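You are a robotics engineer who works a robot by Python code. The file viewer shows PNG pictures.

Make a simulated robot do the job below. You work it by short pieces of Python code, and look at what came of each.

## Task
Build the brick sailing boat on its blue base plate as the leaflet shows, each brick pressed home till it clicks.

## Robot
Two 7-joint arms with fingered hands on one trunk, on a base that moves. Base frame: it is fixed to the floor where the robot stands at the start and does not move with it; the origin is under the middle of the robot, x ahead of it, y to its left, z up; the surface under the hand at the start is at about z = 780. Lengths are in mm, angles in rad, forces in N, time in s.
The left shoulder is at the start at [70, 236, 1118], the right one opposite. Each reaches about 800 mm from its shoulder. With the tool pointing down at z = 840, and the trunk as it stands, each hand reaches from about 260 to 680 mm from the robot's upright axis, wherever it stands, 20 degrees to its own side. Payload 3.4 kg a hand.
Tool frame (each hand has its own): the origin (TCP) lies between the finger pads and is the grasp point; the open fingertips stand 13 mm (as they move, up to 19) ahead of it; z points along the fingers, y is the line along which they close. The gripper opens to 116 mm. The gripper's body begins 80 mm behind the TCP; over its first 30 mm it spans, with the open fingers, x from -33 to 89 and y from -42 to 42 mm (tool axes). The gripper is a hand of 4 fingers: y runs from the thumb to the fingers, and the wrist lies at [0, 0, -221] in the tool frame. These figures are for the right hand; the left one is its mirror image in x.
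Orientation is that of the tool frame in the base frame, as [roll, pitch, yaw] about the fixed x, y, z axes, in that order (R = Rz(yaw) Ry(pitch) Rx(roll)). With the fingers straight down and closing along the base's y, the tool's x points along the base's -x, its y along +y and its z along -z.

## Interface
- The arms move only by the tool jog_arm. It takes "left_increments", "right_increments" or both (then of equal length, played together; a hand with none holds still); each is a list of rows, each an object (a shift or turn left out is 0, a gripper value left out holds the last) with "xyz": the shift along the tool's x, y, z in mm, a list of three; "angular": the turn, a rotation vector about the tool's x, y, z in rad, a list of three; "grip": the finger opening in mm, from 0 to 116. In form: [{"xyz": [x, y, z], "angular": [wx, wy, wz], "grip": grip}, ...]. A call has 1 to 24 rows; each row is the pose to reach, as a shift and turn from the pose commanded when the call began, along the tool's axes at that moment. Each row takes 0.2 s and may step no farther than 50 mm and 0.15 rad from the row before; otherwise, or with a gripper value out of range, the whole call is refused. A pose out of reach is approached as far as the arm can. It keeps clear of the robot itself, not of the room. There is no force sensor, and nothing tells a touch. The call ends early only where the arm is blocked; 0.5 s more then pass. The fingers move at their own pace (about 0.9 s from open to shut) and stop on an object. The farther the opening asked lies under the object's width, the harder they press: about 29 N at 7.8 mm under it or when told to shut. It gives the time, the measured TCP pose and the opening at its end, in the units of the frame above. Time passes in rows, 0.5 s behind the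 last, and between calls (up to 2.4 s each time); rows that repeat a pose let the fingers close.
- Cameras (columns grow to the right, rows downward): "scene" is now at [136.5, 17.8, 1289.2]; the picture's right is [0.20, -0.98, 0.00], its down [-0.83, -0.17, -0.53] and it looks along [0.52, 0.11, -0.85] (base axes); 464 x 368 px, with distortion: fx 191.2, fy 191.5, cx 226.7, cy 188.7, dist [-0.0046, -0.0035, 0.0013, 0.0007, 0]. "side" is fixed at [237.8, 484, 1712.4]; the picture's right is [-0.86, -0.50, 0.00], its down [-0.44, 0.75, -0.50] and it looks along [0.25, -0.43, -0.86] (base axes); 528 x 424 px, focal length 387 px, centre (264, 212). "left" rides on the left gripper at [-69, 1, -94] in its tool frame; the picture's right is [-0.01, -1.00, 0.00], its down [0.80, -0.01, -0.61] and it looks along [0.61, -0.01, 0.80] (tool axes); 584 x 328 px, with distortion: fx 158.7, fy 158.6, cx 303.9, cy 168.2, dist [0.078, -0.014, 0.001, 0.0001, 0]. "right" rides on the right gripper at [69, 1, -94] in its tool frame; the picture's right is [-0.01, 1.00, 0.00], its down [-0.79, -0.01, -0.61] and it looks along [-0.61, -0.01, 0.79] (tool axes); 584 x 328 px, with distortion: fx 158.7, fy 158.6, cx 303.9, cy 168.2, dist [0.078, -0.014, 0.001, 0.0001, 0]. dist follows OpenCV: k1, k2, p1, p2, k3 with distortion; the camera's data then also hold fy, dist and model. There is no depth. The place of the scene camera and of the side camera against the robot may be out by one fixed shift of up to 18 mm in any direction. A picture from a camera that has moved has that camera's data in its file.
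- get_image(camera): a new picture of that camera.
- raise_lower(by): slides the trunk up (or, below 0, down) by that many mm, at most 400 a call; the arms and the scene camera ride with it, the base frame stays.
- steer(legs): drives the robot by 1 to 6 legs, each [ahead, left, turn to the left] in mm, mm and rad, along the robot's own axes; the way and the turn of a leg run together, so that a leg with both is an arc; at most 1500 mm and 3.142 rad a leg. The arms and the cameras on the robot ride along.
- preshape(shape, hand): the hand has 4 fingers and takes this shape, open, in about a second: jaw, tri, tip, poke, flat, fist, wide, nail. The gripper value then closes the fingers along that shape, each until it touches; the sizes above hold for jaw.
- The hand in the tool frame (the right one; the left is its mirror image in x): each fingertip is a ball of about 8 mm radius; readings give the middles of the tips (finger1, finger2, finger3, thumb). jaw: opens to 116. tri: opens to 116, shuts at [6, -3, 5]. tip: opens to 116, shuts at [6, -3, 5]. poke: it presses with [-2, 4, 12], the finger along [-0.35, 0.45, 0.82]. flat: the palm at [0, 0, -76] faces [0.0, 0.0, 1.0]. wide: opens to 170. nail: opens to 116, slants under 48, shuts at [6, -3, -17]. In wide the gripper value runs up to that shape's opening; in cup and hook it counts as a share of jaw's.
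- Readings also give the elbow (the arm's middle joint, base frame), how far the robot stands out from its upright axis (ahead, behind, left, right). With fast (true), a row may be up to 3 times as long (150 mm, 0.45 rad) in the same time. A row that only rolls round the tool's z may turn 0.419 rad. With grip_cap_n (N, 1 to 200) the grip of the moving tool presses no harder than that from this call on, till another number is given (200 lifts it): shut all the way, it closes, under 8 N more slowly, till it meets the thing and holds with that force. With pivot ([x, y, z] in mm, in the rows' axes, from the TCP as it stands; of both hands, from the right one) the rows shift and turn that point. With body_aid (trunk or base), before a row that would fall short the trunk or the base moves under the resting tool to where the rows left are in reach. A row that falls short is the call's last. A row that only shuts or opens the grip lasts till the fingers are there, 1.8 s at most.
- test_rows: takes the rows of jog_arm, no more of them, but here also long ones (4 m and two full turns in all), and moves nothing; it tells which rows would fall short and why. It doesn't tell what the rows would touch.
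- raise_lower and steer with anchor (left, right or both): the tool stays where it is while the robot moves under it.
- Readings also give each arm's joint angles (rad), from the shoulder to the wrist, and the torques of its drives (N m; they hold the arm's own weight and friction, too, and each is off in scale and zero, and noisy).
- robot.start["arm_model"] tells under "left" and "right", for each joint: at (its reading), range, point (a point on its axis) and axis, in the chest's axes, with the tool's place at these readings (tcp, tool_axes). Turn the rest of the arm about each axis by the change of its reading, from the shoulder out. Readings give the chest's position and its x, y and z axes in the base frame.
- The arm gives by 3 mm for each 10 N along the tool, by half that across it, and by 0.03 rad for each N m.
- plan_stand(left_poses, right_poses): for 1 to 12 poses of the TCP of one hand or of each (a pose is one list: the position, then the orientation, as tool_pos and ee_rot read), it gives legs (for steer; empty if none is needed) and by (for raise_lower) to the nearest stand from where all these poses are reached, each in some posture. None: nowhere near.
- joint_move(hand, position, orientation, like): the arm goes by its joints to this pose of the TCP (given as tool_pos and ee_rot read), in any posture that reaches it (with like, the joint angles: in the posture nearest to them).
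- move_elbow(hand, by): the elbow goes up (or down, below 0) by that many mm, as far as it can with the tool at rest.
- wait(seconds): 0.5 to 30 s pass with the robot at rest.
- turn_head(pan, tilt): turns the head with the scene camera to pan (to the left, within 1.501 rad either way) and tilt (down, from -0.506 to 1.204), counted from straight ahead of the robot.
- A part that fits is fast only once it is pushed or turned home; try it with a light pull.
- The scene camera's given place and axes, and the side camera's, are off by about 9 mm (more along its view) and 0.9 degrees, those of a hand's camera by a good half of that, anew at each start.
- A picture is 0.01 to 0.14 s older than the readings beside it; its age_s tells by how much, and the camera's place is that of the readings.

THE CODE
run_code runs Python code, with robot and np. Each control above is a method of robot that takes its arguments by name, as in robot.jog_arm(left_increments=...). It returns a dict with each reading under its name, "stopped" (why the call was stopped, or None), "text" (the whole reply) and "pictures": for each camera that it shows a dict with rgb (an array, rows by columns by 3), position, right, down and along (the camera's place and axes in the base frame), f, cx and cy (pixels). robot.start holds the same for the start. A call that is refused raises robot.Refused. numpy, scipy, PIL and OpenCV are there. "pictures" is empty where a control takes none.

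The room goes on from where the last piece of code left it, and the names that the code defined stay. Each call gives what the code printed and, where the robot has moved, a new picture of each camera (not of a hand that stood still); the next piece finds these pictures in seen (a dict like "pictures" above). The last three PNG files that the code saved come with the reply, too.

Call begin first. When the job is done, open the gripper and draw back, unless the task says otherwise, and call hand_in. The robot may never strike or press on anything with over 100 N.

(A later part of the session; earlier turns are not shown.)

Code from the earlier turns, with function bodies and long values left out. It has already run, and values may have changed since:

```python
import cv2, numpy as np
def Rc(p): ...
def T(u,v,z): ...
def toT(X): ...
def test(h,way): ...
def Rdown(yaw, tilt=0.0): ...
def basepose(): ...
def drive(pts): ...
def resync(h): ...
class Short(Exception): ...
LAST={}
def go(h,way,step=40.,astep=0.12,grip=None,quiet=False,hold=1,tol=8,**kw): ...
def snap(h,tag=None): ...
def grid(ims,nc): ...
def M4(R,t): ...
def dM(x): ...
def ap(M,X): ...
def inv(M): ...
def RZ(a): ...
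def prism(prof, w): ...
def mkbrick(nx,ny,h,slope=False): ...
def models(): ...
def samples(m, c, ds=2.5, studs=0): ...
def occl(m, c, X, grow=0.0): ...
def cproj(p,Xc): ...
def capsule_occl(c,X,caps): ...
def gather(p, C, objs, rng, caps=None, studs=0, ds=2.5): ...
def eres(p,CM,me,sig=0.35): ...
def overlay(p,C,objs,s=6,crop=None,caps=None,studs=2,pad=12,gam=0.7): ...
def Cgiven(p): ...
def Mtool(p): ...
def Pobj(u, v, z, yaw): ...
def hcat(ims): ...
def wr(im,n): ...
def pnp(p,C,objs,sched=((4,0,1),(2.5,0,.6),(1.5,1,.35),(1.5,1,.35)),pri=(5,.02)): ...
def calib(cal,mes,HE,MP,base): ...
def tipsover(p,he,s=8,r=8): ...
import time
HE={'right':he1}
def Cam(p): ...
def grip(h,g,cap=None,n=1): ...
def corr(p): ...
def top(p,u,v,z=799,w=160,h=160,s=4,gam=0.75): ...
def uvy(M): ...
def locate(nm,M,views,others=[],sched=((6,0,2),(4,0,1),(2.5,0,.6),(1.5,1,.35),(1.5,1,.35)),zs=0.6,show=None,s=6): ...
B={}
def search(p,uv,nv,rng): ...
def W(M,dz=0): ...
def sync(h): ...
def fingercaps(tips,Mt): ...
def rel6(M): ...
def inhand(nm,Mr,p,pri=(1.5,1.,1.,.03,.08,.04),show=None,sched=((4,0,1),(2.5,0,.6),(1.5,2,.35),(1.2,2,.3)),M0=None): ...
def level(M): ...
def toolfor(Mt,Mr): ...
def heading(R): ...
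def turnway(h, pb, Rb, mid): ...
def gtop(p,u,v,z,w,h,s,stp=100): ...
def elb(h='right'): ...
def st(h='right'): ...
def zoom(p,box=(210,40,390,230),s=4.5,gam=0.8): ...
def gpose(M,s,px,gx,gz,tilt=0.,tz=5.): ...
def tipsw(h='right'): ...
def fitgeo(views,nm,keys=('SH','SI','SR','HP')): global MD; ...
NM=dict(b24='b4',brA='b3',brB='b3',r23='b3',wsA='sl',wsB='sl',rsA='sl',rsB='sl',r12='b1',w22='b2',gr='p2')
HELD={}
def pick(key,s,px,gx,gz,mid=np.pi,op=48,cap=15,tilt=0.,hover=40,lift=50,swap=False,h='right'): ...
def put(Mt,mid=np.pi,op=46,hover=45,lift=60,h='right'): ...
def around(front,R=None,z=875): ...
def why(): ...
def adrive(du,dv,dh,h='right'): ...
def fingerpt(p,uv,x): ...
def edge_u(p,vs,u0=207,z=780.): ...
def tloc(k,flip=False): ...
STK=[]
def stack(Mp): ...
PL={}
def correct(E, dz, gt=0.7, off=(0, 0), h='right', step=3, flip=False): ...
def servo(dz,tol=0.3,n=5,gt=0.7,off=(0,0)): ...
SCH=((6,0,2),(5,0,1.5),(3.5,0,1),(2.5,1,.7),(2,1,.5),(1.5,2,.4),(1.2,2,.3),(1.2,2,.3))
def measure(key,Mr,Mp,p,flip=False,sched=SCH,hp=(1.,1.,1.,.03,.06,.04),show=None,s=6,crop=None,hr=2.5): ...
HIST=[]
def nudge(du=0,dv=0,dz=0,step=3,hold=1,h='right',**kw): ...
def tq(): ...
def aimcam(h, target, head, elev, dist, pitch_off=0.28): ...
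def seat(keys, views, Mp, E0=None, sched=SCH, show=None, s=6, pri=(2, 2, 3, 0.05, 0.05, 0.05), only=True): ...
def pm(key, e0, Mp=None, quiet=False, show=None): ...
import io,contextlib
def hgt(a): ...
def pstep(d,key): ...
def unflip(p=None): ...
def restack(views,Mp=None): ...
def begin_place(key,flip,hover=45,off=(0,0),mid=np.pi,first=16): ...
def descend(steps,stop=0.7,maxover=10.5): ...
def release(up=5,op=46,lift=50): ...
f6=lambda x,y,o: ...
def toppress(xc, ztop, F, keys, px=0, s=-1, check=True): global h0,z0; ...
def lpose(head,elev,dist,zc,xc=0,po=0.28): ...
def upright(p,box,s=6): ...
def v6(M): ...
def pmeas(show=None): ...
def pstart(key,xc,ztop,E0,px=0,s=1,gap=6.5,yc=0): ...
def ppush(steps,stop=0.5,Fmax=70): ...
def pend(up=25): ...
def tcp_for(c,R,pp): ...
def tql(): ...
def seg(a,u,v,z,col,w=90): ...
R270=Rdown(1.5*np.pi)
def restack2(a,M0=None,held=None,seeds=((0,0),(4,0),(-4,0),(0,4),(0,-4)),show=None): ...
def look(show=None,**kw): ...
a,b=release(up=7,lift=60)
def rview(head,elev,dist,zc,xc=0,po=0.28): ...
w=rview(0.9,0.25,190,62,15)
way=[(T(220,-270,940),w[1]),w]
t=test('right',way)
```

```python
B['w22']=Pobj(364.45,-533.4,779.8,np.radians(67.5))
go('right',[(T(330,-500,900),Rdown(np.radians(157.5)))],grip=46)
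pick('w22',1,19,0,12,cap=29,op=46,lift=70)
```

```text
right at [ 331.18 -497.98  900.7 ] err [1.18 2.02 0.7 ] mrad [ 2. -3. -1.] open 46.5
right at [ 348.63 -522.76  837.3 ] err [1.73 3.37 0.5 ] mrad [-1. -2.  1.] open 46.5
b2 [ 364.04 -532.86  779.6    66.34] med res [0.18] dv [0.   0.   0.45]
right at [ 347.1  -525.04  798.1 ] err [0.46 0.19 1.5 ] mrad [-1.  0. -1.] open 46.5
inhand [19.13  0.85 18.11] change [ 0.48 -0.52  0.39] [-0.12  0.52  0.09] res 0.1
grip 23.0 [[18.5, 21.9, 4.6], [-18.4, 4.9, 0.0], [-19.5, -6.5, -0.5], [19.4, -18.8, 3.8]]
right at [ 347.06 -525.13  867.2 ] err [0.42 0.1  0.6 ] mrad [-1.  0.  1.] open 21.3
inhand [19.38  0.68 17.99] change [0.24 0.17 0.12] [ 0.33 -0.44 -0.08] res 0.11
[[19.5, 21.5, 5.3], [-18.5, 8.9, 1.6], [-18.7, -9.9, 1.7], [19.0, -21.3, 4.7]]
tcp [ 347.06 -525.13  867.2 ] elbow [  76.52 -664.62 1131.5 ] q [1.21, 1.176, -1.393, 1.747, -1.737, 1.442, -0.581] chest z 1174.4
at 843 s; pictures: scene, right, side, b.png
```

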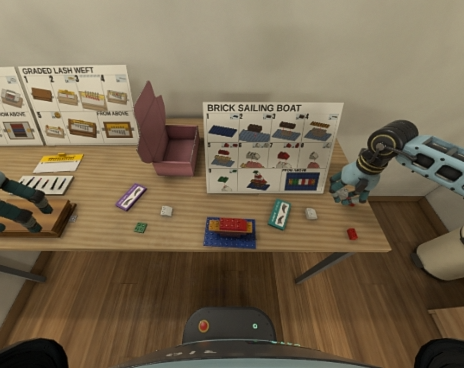

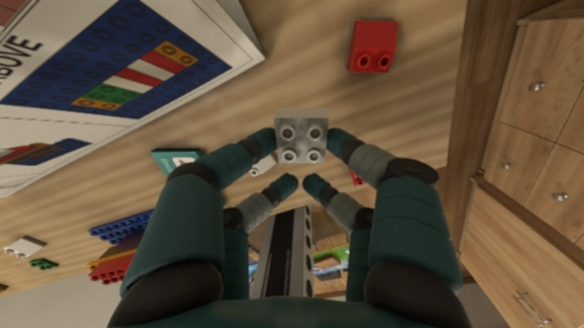

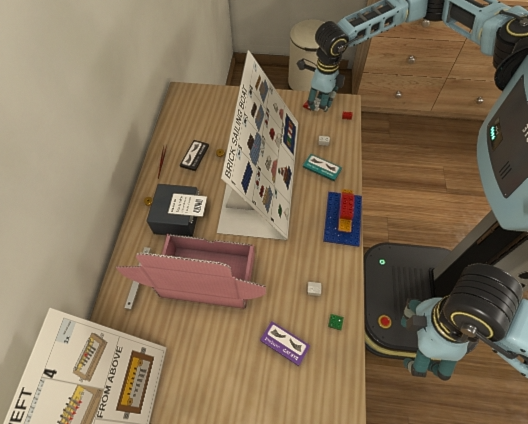

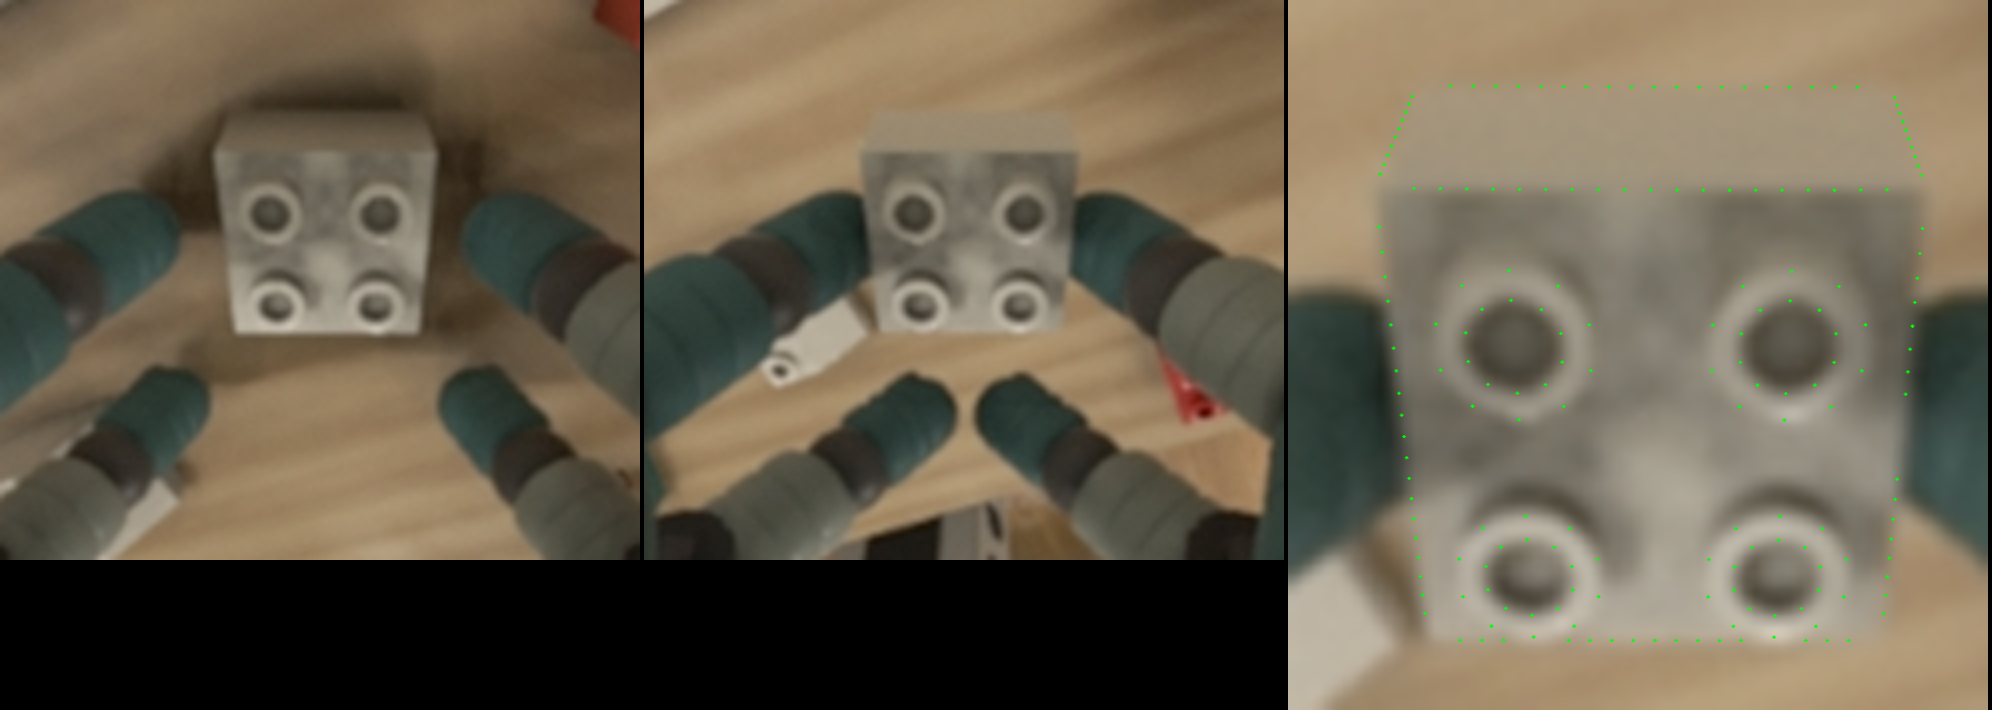

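```python
go('right',[(T(300,-500,930),None),(T(265,-300,930),Rdown(2.2))],step=35)
begin_place('w22',False)
servo(8,tol=0.5,n=2);servo(5.0,tol=0.35,n=4,off=(-0.2,0));wr(LAST['mk'](4),'c.png');tq()
```

```text
right at [ 264.58 -299.8   932.9 ] err [-0.42  0.2   2.9 ] mrad [3. 1. 5.] open 21.3
right at [ 261.82 -147.6   916.2 ] err [-0.84 -0.91  2.33] mrad [ 4. -3.  2.] open 21.6
right at [ 262.49 -146.8   883.7 ] err [-0.17 -0.11 -1.17] mrad [2. 1. 2.] open 21.8
E [-0.13 -1.1  14.27  0.05  0.25  0.21] | hand [19.31  0.61 18.05] | plate [ 261.47 -182.31  780.96   -2.39] res [0.11, 0.15, 0.2, 0.27, 0.31]
tcp [ 262.49 -146.8   883.7 ] elbow [ 210.44 -449.69 1093.6 ] q [1.243, 0.206, -1.471, 1.724, -1.887, 1.644, 1.539] chest z 1176.4
E [-0.07  0.44  9.   -0.55 -0.45 -0.23] | hand [19.33  0.68 17.99] | plate [ 260.63 -183.84  780.13   -2.46] res [0.11, 0.13, 0.15, 0.54, 0.14]
E [-3.06 -0.02  8.31  0.43 -0.05 -0.19] | hand [19.34  0.49 18.08] | plate [ 261.2  -184.59  779.65   -2.4 ] res [0.13, 0.17, 0.24, 0.33]
E [ 2.91 -0.1   5.23 -0.5   0.12 -0.08] | hand [19.33  0.65 18.1 ] | plate [ 260.4  -183.42  781.74   -2.28] res [0.12, 0.13, 0.41, 0.42, 0.17]
E [-2.98 -0.24  4.77  0.13 -0.09 -0.05] | hand [19.39  0.57 18.01] | plate [ 260.57 -184.64  781.03   -2.46] res [0.15, 0.18, 0.33, 0.39]
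E [-1.08 -0.09  5.39  0.03  0.15 -0.21] | hand [19.36  0.61 18.07] | plate [ 260.98 -184.92  778.69   -2.34] res [0.15, 0.18, 0.06, 0.23, 0.61]
E [-1.56  0.07  5.01 -0.01  0.12  0.27] | hand [19.34  0.61 18.05] | plate [ 261.15 -187.    779.89   -2.3 ] res [0.13, 0.21, 0.51, 0.51]
     tq [14.49, -0.88, 3.96, 2.59] tips [5.3 2.1 2.4 4.6]
at 856 s; pictures: scene, right, side, c.png
```

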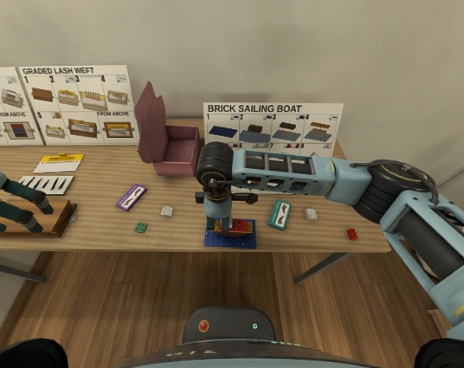

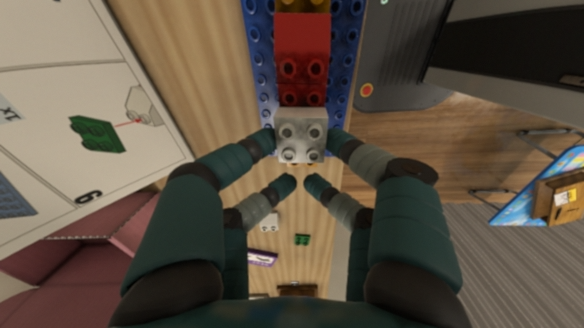

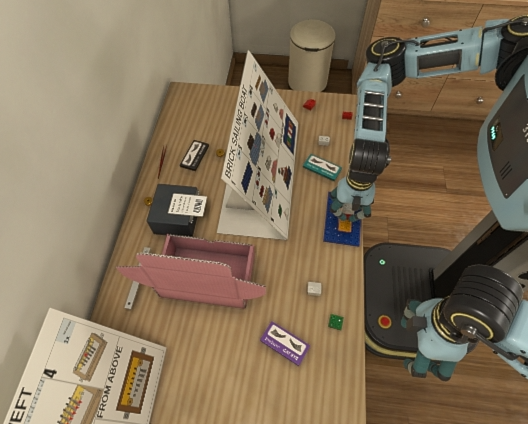

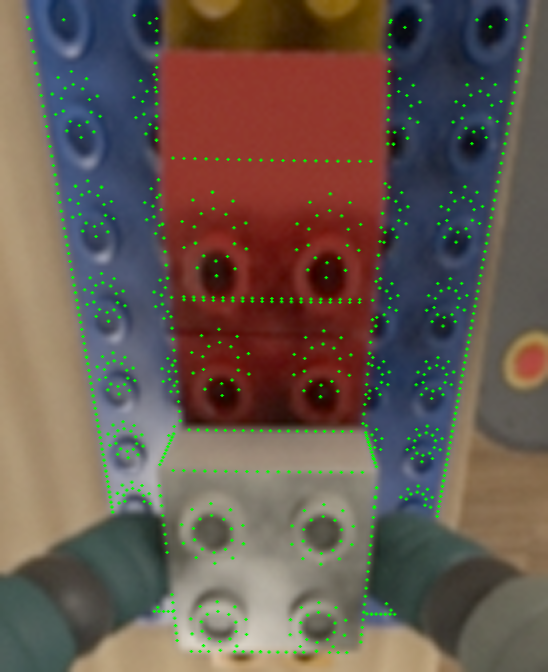

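```python
def score(p,a,b,nm):
    he=HE[p['hand']];caps=fingercaps(p['tips'],np.eye(4))
    me=gather(p,he,[(n,M,1) for n,M in stack(b)]+[(nm,a,0)],2.0,caps,2,ds=1.5)
    return sum(float((np.abs(m['d'])<0.4).sum()) for m in me if m)
def look(show=None,seeds=((0,0),(2.5,0),(-2.5,0)),**kw):
    kw.setdefault('sched',SCH[2:])
    a=snap('right');PL['pic']=a;HIST.append(a);best=None;scs=[]
    for sx,sy in seeds:
        buf=io.StringIO()
        with contextlib.redirect_stdout(buf):
            Mr,Mp,E=measure(PL['key'],PL['Mr0'],PL['Mp']@M4(np.eye(3),[sx,sy,0]),a,flip=PL['flip'],**kw)
        sc=score(a,Mr,inv(Mtool(a))@Mp,NM[PL['key']]);scs.append(int(sc))
        if best is None or sc>best[0]: best=(sc,Mr,Mp,E,buf.getvalue(),LAST['mk'])
    sc,PL['Mr'],Mp,E,txt,LAST['mk']=best;print(txt.strip(),scs)
    if show: wr(LAST['mk'](4),show)
    PL['Mp']=level(Mp);PL['Mp'][2,3]=0.5*Mp[2,3]+0.5*780;PL['E']=E
    return E
PL['Mp']=Pobj(261.3,-183,780,np.radians(-2.35))
t0=time.time();look(show='c.png');print(time.time()-t0)
```

```text
E [ 2.96  0.11  4.3  -0.15  0.01  0.31] | hand [19.34  0.63 18.04] | plate [ 261.35 -182.34  780.58   -2.31] res [0.13, 0.17, 0.28, 0.43, 0.24] [500, 248, 491]
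2.823781967163086
at 856 s; pictures: c.png
```

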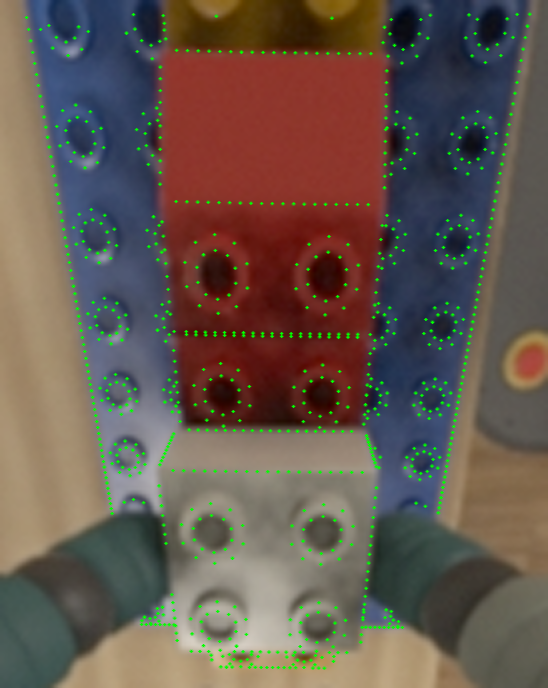

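```python
nudge(dz=1.5);print()
PL['E']=PL['E']@M4(np.eye(3),[0,0,1.5])
servo(5.2,tol=0.35,n=6,off=(-0.1,0));tq()
e=rel6(PL['E'])
if np.hypot(e[0],e[1])<0.6:
    e=descend([-2]*6,maxover=8)
wr(LAST['mk'](4),'c.png')
```

```text
cmd [ 263.33 -150.34  875.44] read [ 262.65 -149.48  875.5 ] 
E [ 1.26  0.52  5.67 -0.03  0.09  0.41] | hand [19.36  0.6  18.07] | plate [ 260.33 -182.8   779.53   -2.41] res [0.15, 0.15, 1.34, 0.51, 0.18] [461, 294, 288]
E [-0.52 -0.54  5.7  -0.69  0.04  0.01] | hand [19.35  0.81 18.03] | plate [ 261.58 -181.41  780.39   -2.42] res [0.13, 0.17, 0.39, 0.68, 0.17] [301, 277, 406]
E [-0.48 -0.18  5.15  0.6   0.04 -0.17] | hand [19.38  0.55 18.  ] | plate [ 261.68 -181.4   780.59   -2.39] res [0.12, 0.14, 0.58, 0.38, 0.3] [412, 298, 415]
E [-0.48  0.76  4.41  0.21  0.04 -0.05] | hand [19.33  0.65 18.09] | plate [ 262.36 -182.88  780.21   -2.45] res [0.13, 0.16, 1.12, 0.37, 0.21] [436, 294, 292]
E [-0.46 -0.72  5.1  -0.9  -0.04  0.01] | hand [19.31  0.83 18.11] | plate [ 260.7  -182.04  779.12   -2.39] res [0.13, 0.15, 0.83, 0.53, 0.25] [423, 304, 421]
E [ 0.63 -0.24  5.23  0.47 -0.11 -0.08] | hand [19.35  0.6  18.11] | plate [ 261.49 -183.27  780.74   -2.41] res [0.13, 0.16, 1.03, 0.5, 0.21] [451, 449, 449]
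     tq [15.31, -0.83, 3.65, 2.41] tips [5.3 2.1 2.4 4.6]
at 860 s; pictures: scene, side, c.png
```

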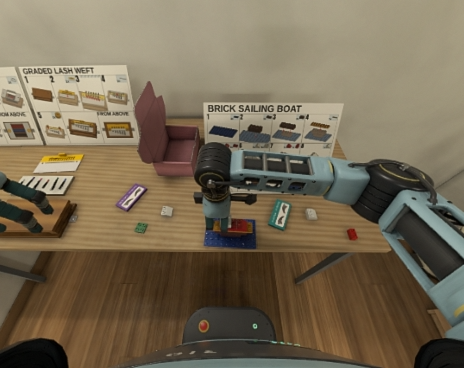

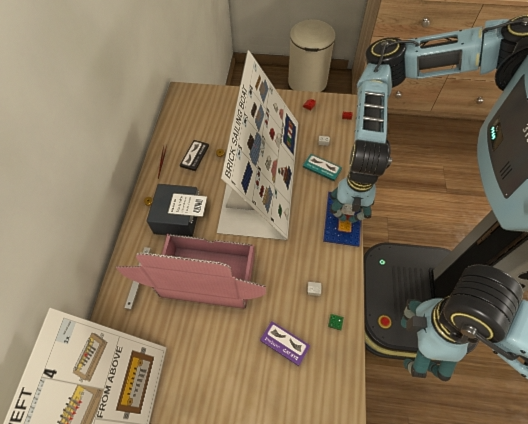

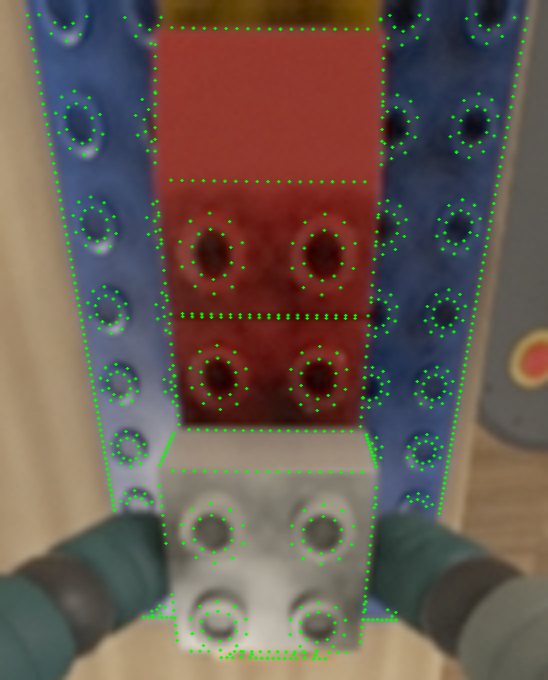

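```python
def trim(dz=4.2,tol=0.45,n=8,off=(0,0),g=0.7):
    for i in range(n):
        e=rel6(PL['E'])
        if i and np.hypot(e[0]-off[0],e[1]-off[1])<tol and abs(e[5])<0.6: return True
        if i and e[2]<3.0: return True
        o=np.array(off)+(1-g)*(e[:2]-np.array(off))*(np.hypot(*(e[:2]-np.array(off)))<1.2)
        correct(PL['E'],dz,0.5,o);look()
    e=rel6(PL['E']);return np.hypot(e[0]-off[0],e[1]-off[1])<tol
if trim():
    e=descend([-2]*6,maxover=7.5)
wr(LAST['mk'](4),'c.png')
```

```text
E [-0.13 -0.25  4.77  0.45 -0.15 -0.05] | hand [19.34  0.64 18.09] | plate [ 261.68 -182.32  780.3    -2.4 ] res [0.13, 0.16, 1.31, 0.57, 0.22] [314, 259, 432]
  cmd [ 263.68 -147.01  871.78] read [ 262.53 -147.47  872.3 ] E [-0.47  0.05  3.29  0.49  0.18  0.08] | hand [19.23  0.68 18.08] | plate [ 260.43 -183.23  780.66   -2.55] res [0.16, 0.17, 0.26, 0.44, 0.2] [447, 298, 290]
     over 0.5 F 2     tq [13.99, -1.25, 3.32, 1.9] tips [5.3 2.1 2.4 4.6]
  cmd [ 263.68 -147.01  869.78] read [ 264.37 -147.5   869.9 ] E [-0.43  0.07  2.89  0.6   1.16  0.19] | hand [18.82  0.69 17.54] | plate [ 262.37 -182.93  779.25   -2.53] res [0.14, 0.14, 0.27, 0.44, 0.2] [470, 319, 467]
     over 1.6 F 5     tq [13.12, -1.16, 2.54, 1.28] tips [5.3 2.6 1.9 4.7]
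  cmd [ 263.68 -147.01  867.78] read [ 263.75 -147.67  869.8 ] E [-0.28  0.1   2.05  0.58  0.11  0.3 ] | hand [18.85  0.4  17.02] | plate [ 261.97 -183.03  780.55   -2.52] res [0.14, 0.13, 0.3, 0.41, 0.2] [476, 285, 476]
     over 2.2 F 7     tq [11.45, -0.19, 1.57, 0.93] tips [3.2 0.1 0.2 4.7]
  cmd [ 263.68 -147.01  865.78] read [ 262.52 -147.25  868.7 ] E [-0.31 -0.03  1.76  0.53  0.05 -0.  ] | hand [18.99  0.32 16.52] | plate [ 260.96 -182.61  780.11   -2.47] res [0.16, 0.15, 0.46, 0.32, 0.21] [461, 303, 464]
     over 3.4 F 11     tq [10.27, -0.9, 0.73, 0.82] tips [3.2 0.2 0.4 4.2]
  cmd [ 263.68 -147.01  863.78] read [ 263.96 -147.43  866.4 ] E [-0.14 -0.01  0.1   0.69 -1.01  0.25] | hand [19.22  0.32 16.23] | plate [ 262.34 -183.05  779.84   -2.48] res [0.12, 0.16, 0.16, 0.16, 0.37] [456, 302, 306]
     over 3.5 F 12     tq [11.11, -0.84, 1.18, 0.84] tips [3.2 0.2 0.1 4.2]
at 865 s; pictures: scene, right, side, c.png
```

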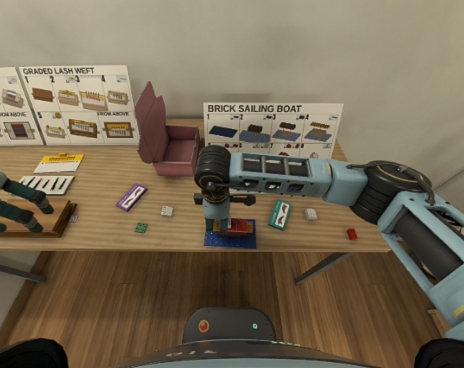

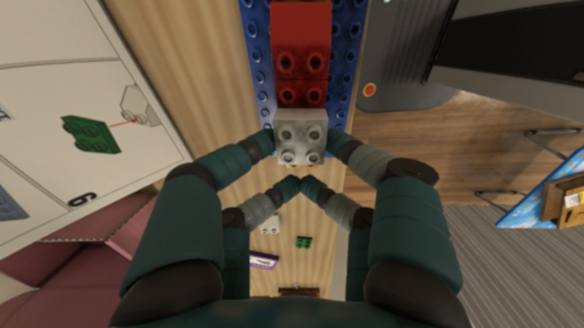

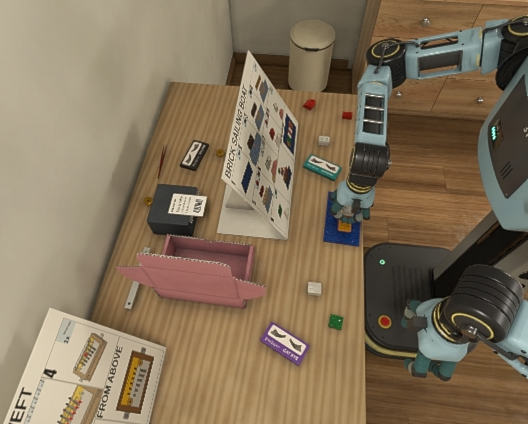

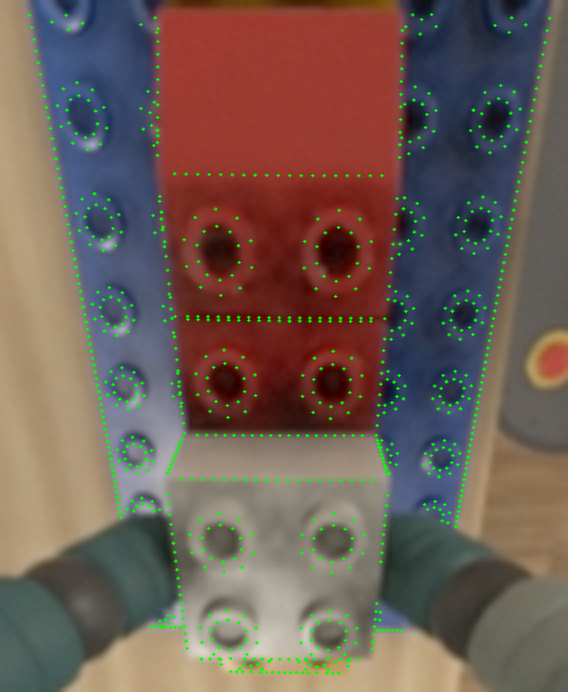

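```python
for d in (-2,-2):
    nudge(dz=d,step=2);look();tq()
a,b=release(up=7,lift=55);STK.append('w22')
E=seat(['w22'],[a,b],PL['Mp'],sched=SCH[2:],show='c.png',s=4)
go('right',[(T(250,-500,960),Rdown(np.pi))])
drive([(-122,-40,0)]);resync('right');resync('left');st('left')
w=lpose(-0.8,0.25,190,62,-5);print(toT(w[0]))
wayL=[(T(270,60,980),Rdown(np.pi-0.5,-0.2)),(T(250,-80,950),w[1]),w];print(test('left',wayL)[:400])
```

```text
cmd [ 263.68 -147.01  861.78] read [ 263.91 -148.06  865.2 ] E [ 0.    0.01 -0.61  0.63 -0.74  0.38] | hand [19.21  0.18 15.97] | plate [ 262.36 -183.58  779.62   -2.55] res [0.1, 0.12, 0.28, 0.19, 0.31] [464, 288, 288]
     tq [9.68, -0.13, 0.38, 0.98] tips [3.2 0.2 0.1 4.2]
  cmd [ 263.68 -147.01  859.78] read [ 263.86 -147.93  864.8 ] E [ 0.13 -0.03 -0.52  0.44 -0.55  0.34] | hand [19.29  0.18 15.63] | plate [ 262.45 -183.43  779.48   -2.54] res [0.11, 0.11, 0.16, 0.22, 0.3] [453, 276, 453]
     tq [8.27, -0.57, -0.66, 0.44] tips [3.2 0.2 0.1 4.2]
  cmd [ 263.68 -147.01  866.78] read [ 263.5 -148.   866.3] 
grip 46.5 [[19.0, 31.2, 3.6], [-18.6, 29.3, 4.4], [-20.0, -29.4, 3.8], [17.5, -30.9, 5.8]]
  cmd [ 263.68 -147.01  880.78] read [ 262.98 -146.68  879.5 ] 
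  cmd [ 263.68 -147.01  921.78] read [ 264.05 -146.71  920.8 ] 
seat w22 [-0.   -0.07 -0.53  0.28 -1.06  0.38]
  res [[0.21, 0.13, 0.34, 0.45, 0.36], [0.1, 0.15, 0.15, 0.54, 0.2]]
  plate [ 262.33 -181.46  780.02   -2.59]
right at [ 249.74 -501.91  961.5 ] err [-0.26 -1.91  1.5 ] mrad [-5.  1. -2.] open 46.5
base [-120.45  -37.58    0.01]
tcp [ 173.26  349.83 1050.4 ] elbow [ -93.26  472.79 1182.7 ] q [1.614, 1.805, -1.251, 2.307, 1.81, -1.845, -1.044] chest z 1176.4
[ 215.93 -128.88  900.76]
every row is in reach
left fingertips at the last pose, as now bent (base frame): [[231.0, -62.0, 882.0], [249.0, -70.0, 914.0], [274.0, -9.0, 914.0], [256.0, -1.0, 882.0]]
at 878 s; pictures: scene, right, left, side, c.png
```

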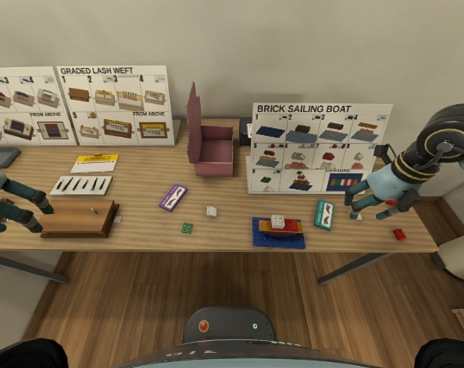

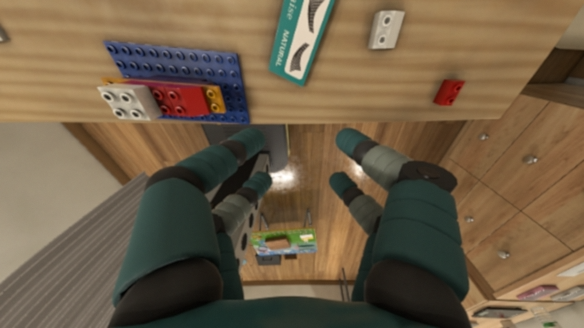

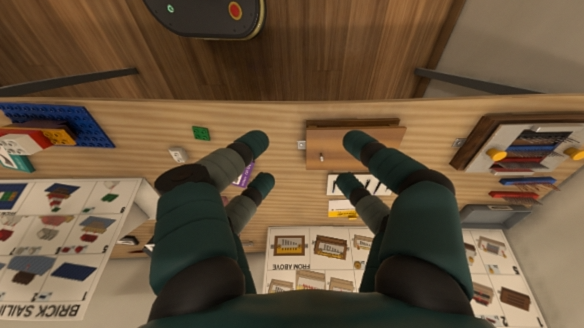

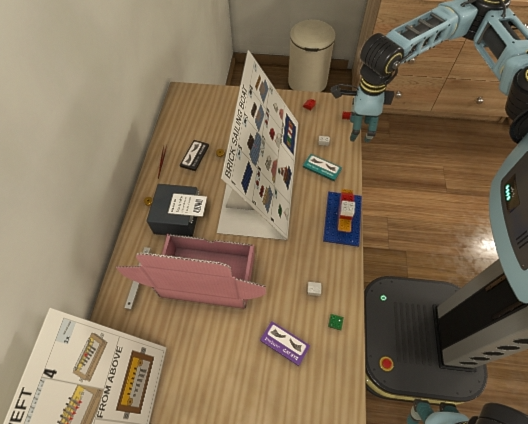

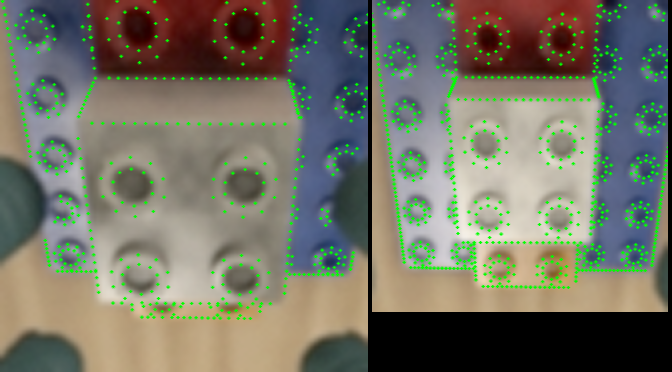

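```python
go('left',wayL)
l3=snap('left');restack2(l3);E=seat(['r23','rsA','w22'],[l3],PL['Mp'],sched=SCH[2:],show='c.png',s=5)
wr(upright(l3,(220,40,400,190),6),'b.png')
```

```text
left at [ 216.14 -130.31  899.8 ] err [ 0.21 -1.42 -0.96] mrad [ 2. -1. -7.] open 50.3
  seed 0 0 [ 260.02 -182.55  779.06   -2.56] 953.0
  seed 4 0 [ 260.01 -182.55  779.07   -2.56] 951.0
  seed -4 0 [ 260.01 -182.55  779.07   -2.56] 953.0
  seed 0 4 [ 260.01 -182.55  779.07   -2.56] 954.0
  seed 0 -4 [ 260.01 -182.55  779.07   -2.56] 952.0
seat r23 [-0.34 -1.41  0.66  0.43 -0.4  -1.11]
seat rsA [ 0.26 -0.17  0.07  0.68 -0.65  1.27]
seat w22 [-1.42 -1.57  0.59 -0.41  1.3   0.27]
  res [[0.09, 0.1, 0.21, 0.16, 0.56, 0.13, 0.17, 0.12]]
  plate [ 260.07 -182.68  778.96   -2.63]
at 882 s; pictures: scene, left, side, c.png, b.png
```

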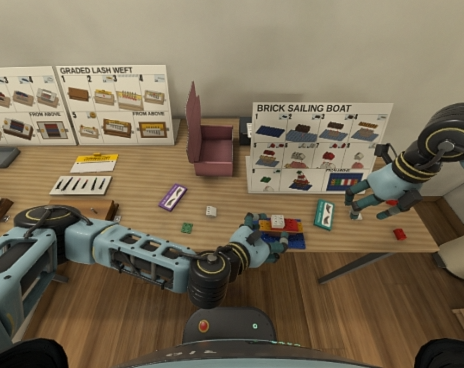

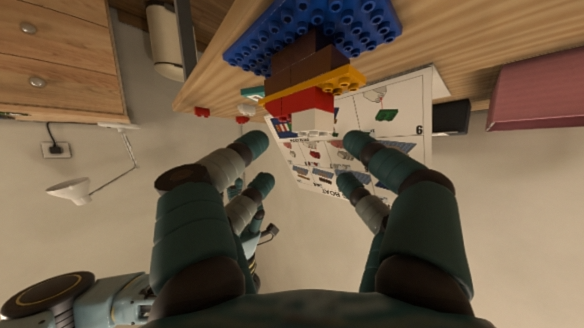

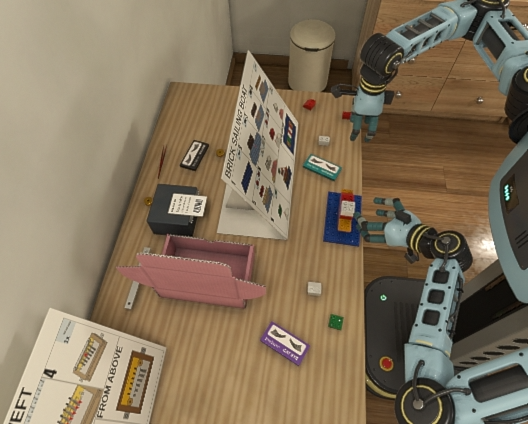

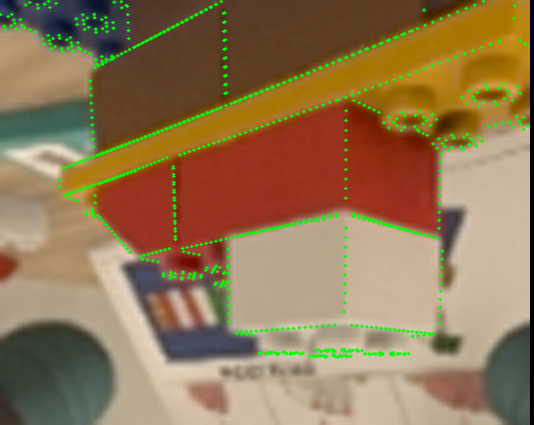

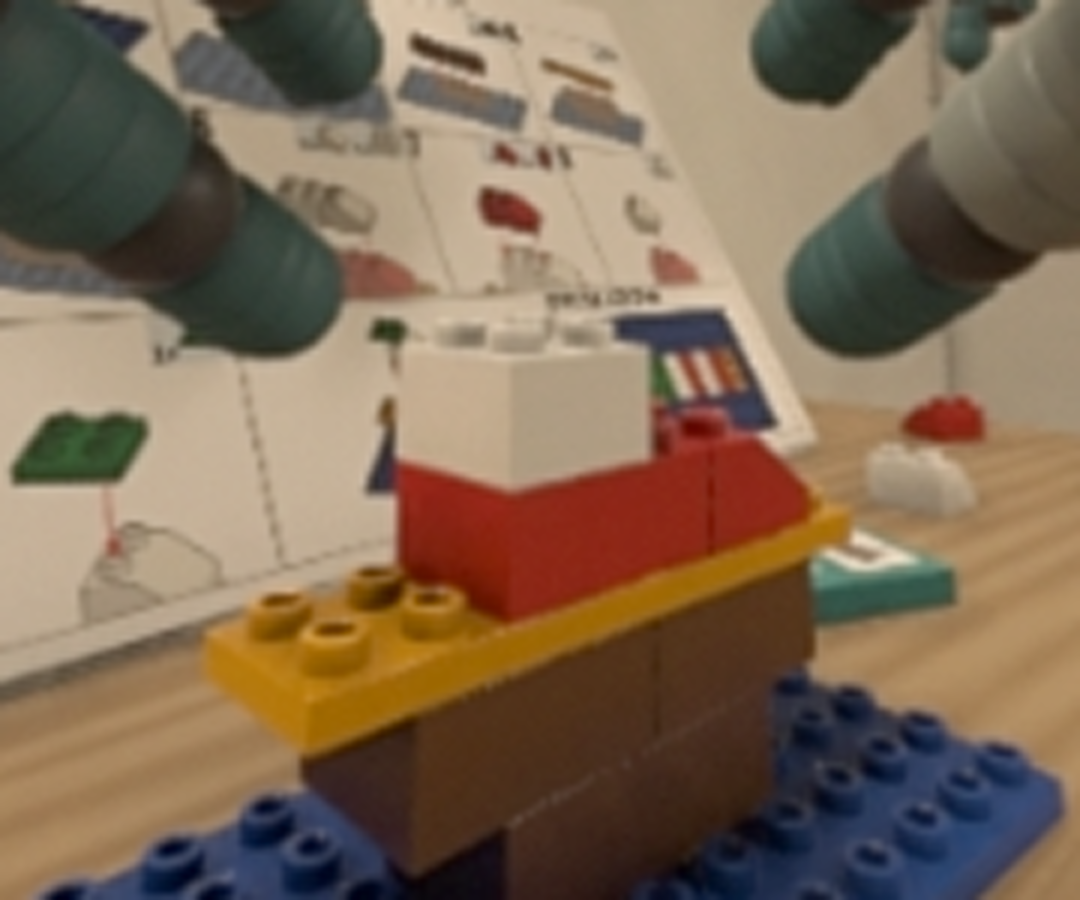

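```python
go('left',[wayL[1],wayL[0],(T(175,380,1050),Rdown(np.pi))])
go('right',[(T(270,-150,960),Rdown(1.25*np.pi)),(T(325,10,900),R270)],grip=46)
pick('wsB',-1,19,-2.5,11.5,cap=29,op=46,lift=70)
```

```text
left at [ 176.64  380.81 1051.3 ] err [1.64 0.81 1.3 ] mrad [-6. -5. -1.] open 50.3
right at [324.64   9.34 902.5 ] err [-0.36 -0.66  2.5 ] mrad [-0.  5.  3.] open 46.5
right at [327.22  12.81 835.6 ] err [-2.16 -0.47 -0.51] mrad [-0.  5. -4.] open 46.5
sl [328.96  30.34 779.6    0.12] med res [0.11] dv [0.   0.   0.03]
right at [328.99  13.13 796.4 ] err [ 0.  -0.7  0.3] mrad [-2. -4.  6.] open 46.5
inhand [16.45  0.95 16.38] change [0.79 0.91 0.39] [ 0.29 -0.84 -0.06] res 0.1
grip 23.7 [[18.8, 21.3, 4.4], [-18.9, 5.2, -1.3], [-19.5, -6.3, -1.0], [18.5, -19.2, 4.5]]
right at [328.43  12.83 864.6 ] err [-0.56 -1.01 -1.5 ] mrad [-2. -4.  6.] open 22.3
inhand [17.03  0.67 15.93] change [-0.58 -0.29  0.45] [-0.62  1.14 -0.53] res 0.11
[[18.9, 21.9, 4.8], [-19.3, 7.3, -0.4], [-18.2, -7.4, 1.0], [18.9, -20.3, 4.8]]
tcp [328.43  12.83 864.6 ] elbow [ 216.21 -272.54 1108.7 ] q [1.325, 0.113, -1.546, 1.401, -1.819, 1.525, -1.85] chest z 1175.2
at 897 s; pictures: scene, right, left, side, b.png
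```

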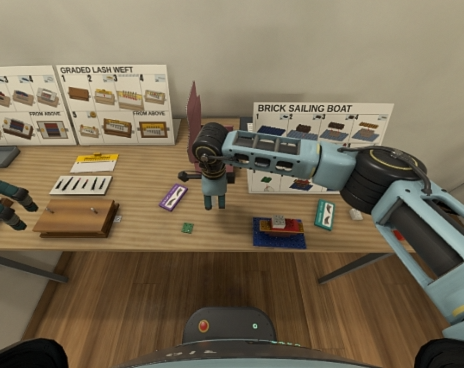

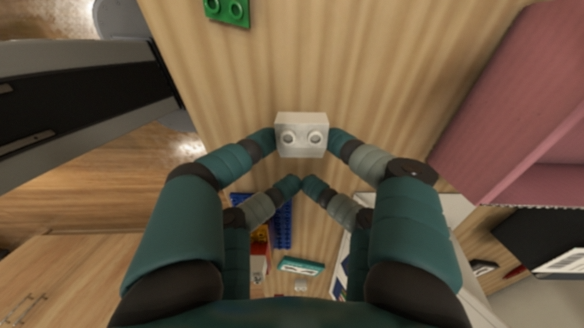

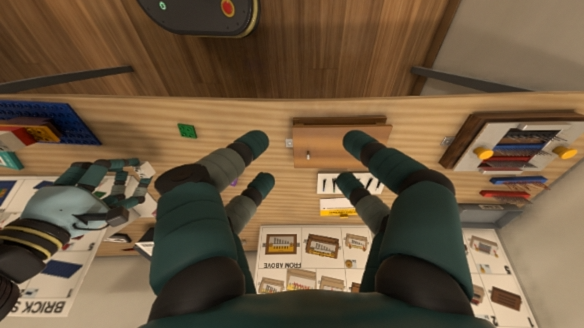

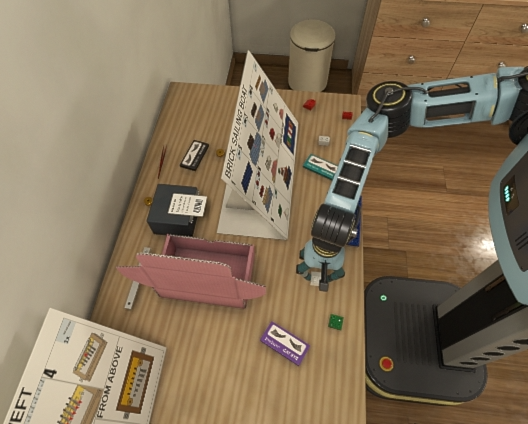

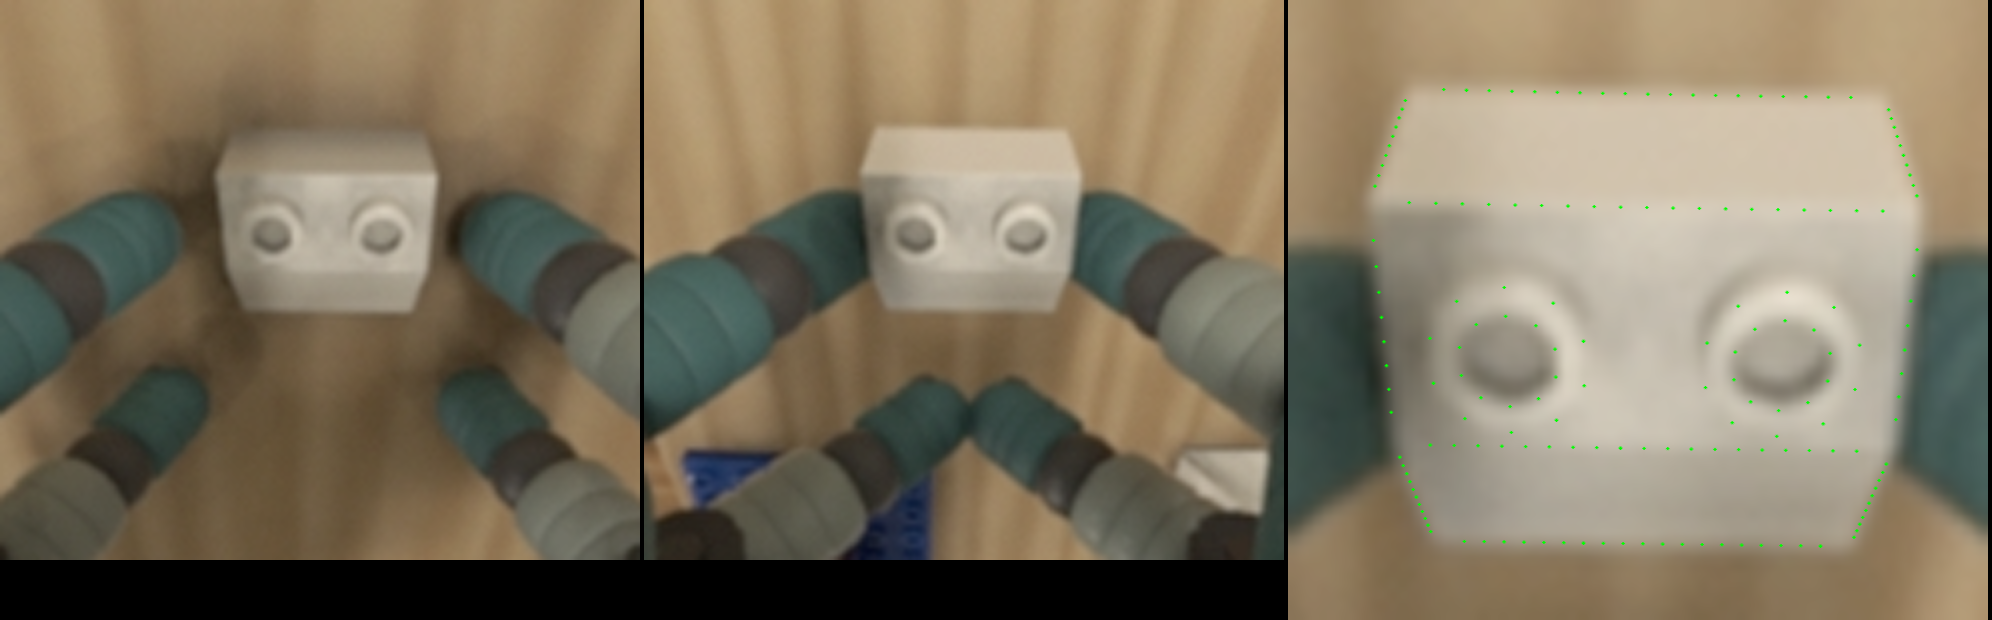

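```python
go('right',[(T(320,10,940),None),(T(262,-215,940),R270)],step=35)
restack2(snap('right'),Pobj(261.5,-182.5,780,np.radians(-2.45)),HELD['right'],seeds=((0,0),(3,0),(-3,0)))
begin_place('wsB',False,hover=45,off=(3,0),first=28)
servo(26,tol=0.8,n=2,off=(2.5,0));wr(LAST['mk'](4),'b.png')
servo(10,tol=0.9,n=2,off=(2.0,0));wr(LAST['mk'](4),'c.png');tq()
```

```text
right at [ 265.32 -216.34  941.  ] err [ 3.32 -1.34  1.  ] mrad [1. 1. 9.] open 22.3
  seed 0 0 [ 262.56 -182.94  780.93   -2.52] 629.0
  seed 3 0 [ 262.56 -182.94  780.93   -2.52] 628.0
  seed -3 0 [ 262.81 -177.22  781.1    -2.5 ] 336.0
right at [ 264.62 -220.51  911.4 ] err [ 4.04 -1.57  0.07] mrad [-1.  4. 12.] open 22.3
right at [ 258.87 -217.93  895.7 ] err [-1.71  1.    1.37] mrad [ 5. -3. -5.] open 22.3
E [ 2.82 -0.83 28.16 -0.28  0.92 -0.31] | hand [16.96  0.68 15.87] | plate [ 262.43 -182.25  781.36   -2.55] res [0.14, 0.15, 0.13, 0.24, 0.1] [520, 353, 518]
tcp [ 258.87 -217.93  895.7 ] elbow [ 112.23 -488.43 1126.2 ] q [1.23, 1.016, -1.419, 2.19, -1.796, 1.553, -1.939] chest z 1178.2
E [ 2.22 -0.11 24.85 -0.08 -0.49  1.69] | hand [16.41  0.68 15.95] | plate [ 262.42 -183.77  780.19   -2.53] res [0.11, 0.12, 0.16, 0.12, 0.17] [558, 558, 318]
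E [ 3.08 -0.32 26.36 -0.23 -0.65 -0.18] | hand [16.41  0.69 15.96] | plate [ 260.86 -183.34  779.52   -2.56] res [0.12, 0.13, 0.08, 0.09, 0.13] [604, 413, 605]
E [ 2.24 -0.58  9.4   0.89 -0.2  -1.59] | hand [16.88  0.05 16.02] | plate [ 261.51 -183.39  780.52   -2.53] res [0.1, 0.14, 0.09, 0.05, 0.08] [631, 376, 296]
E [ 1.6  -0.08 10.83  0.47  0.12 -0.09] | hand [16.89  0.03 15.85] | plate [ 261.21 -183.23  779.26   -2.43] res [0.11, 0.15, 0.13, 0.09, 0.12] [632, 361, 377]
     tq [12.1, 0.54, 3.5, 1.85] tips [ 3.4 -0.4 -0.1  5. ]
at 907 s; pictures: scene, right, side, b.png, c.png
```

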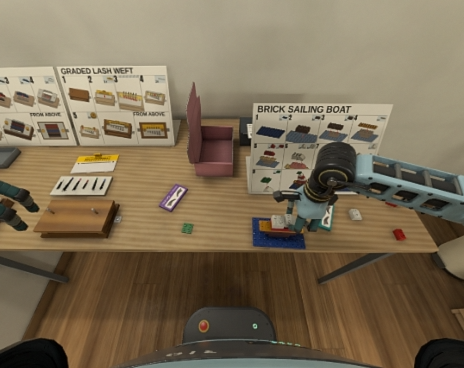

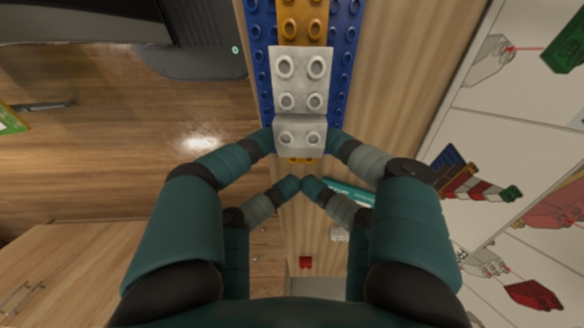

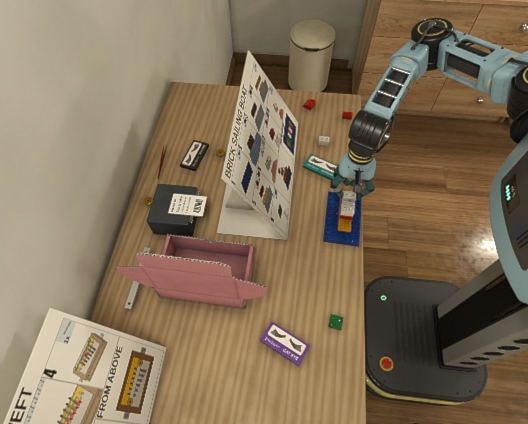

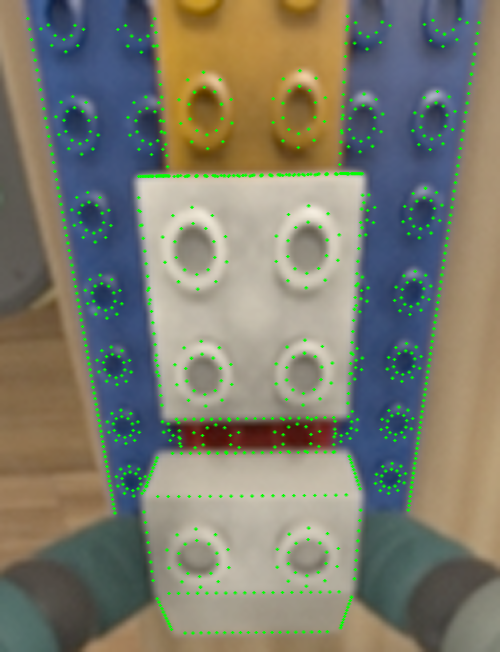

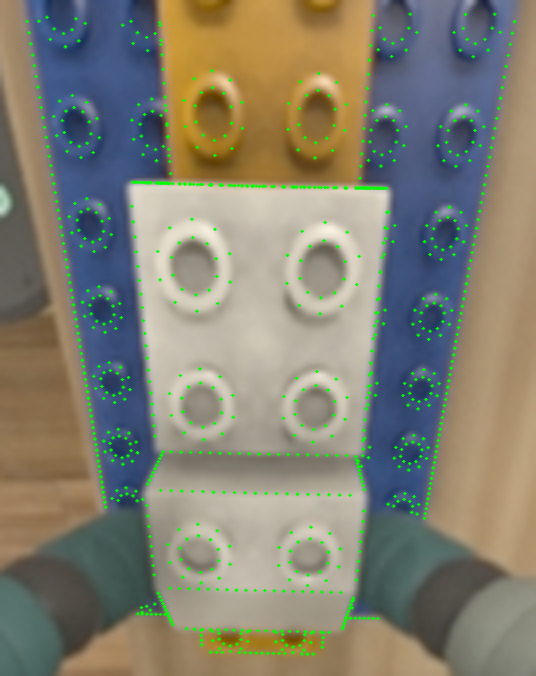

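```python
correct(PL['E'],6,0.5,(0.6,0));look()
if trim(off=(0.3,0)):
    e=descend([-2]*6,maxover=7.5)
wr(LAST['mk'](4),'c.png')
```

```text
E [0.2  0.46 6.15 0.55 0.71 0.47] | hand [16.93 -0.02 15.88] | plate [ 261.31 -182.98  780.35   -2.44] res [0.13, 0.2, 0.1, 0.18, 0.15] [542, 488, 540]
E [ 0.29 -0.09  3.57 -0.91 -0.39  0.29] | hand [16.67  0.04 15.74] | plate [ 262.52 -182.81  780.35   -2.26] res [0.1, 0.19, 0.15, 0.26, 0.75, 0.14] [535, 537, 379]
  cmd [ 262.5  -216.68  868.79] read [ 260.91 -215.21  869.7 ] E [ 0.38  0.1   3.46 -0.11 -1.28  0.03] | hand [16.37  0.27 15.53] | plate [ 262.43 -182.72  780.28   -2.23] res [0.13, 0.23, 0.18, 0.31, 0.43, 0.13] [553, 552, 352]
     over 1.7 F 6     tq [10.88, 0.32, 2.64, 1.87] tips [ 3.4 -0.4 -0.5  5. ]
  cmd [ 262.5  -216.68  866.79] read [ 260.72 -215.9   868.6 ] E [ 0.45 -0.05  3.17 -0.39 -1.81  0.03] | hand [16.12  0.07 15.02] | plate [ 262.3  -183.59  780.     -2.2 ] res [0.11, 0.18, 0.15, 0.27, 0.57, 0.21] [519, 524, 336]
     over 2.9 F 10     tq [9.29, 0.51, 1.85, 1.58] tips [ 3.4 -0.4 -0.5  5. ]
  cmd [ 262.5  -216.68  864.79] read [ 260.61 -215.41  866.  ] E [ 0.67 -0.07  0.77 -0.07 -1.66  0.11] | hand [15.96  0.26 14.91] | plate [ 262.55 -183.28  779.86   -2.31] res [0.13, 0.17, 0.13, 0.29, 1.64, 0.24] [520, 366, 517]
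     over 2.4 F 8     tq [8.05, 0.69, 0.97, 1.81] tips [ 3.4 -0.4 -0.5  5. ]
  cmd [ 262.5  -216.68  862.79] read [ 260.71 -215.67  865.2 ] E [ 0.77 -0.04 -0.69 -0.14 -0.69  0.07] | hand [15.95  0.09 14.94] | plate [ 262.29 -183.32  780.56   -2.3 ] res [0.12, 0.12, 0.21, 0.28, 0.16, 0.19] [482, 513, 413]
     over 2.9 F 10     tq [7.95, 0.41, 0.82, 1.12] tips [ 3.4 -0.3  0.9  5. ]
at 915 s; pictures: scene, right, side, c.png
```

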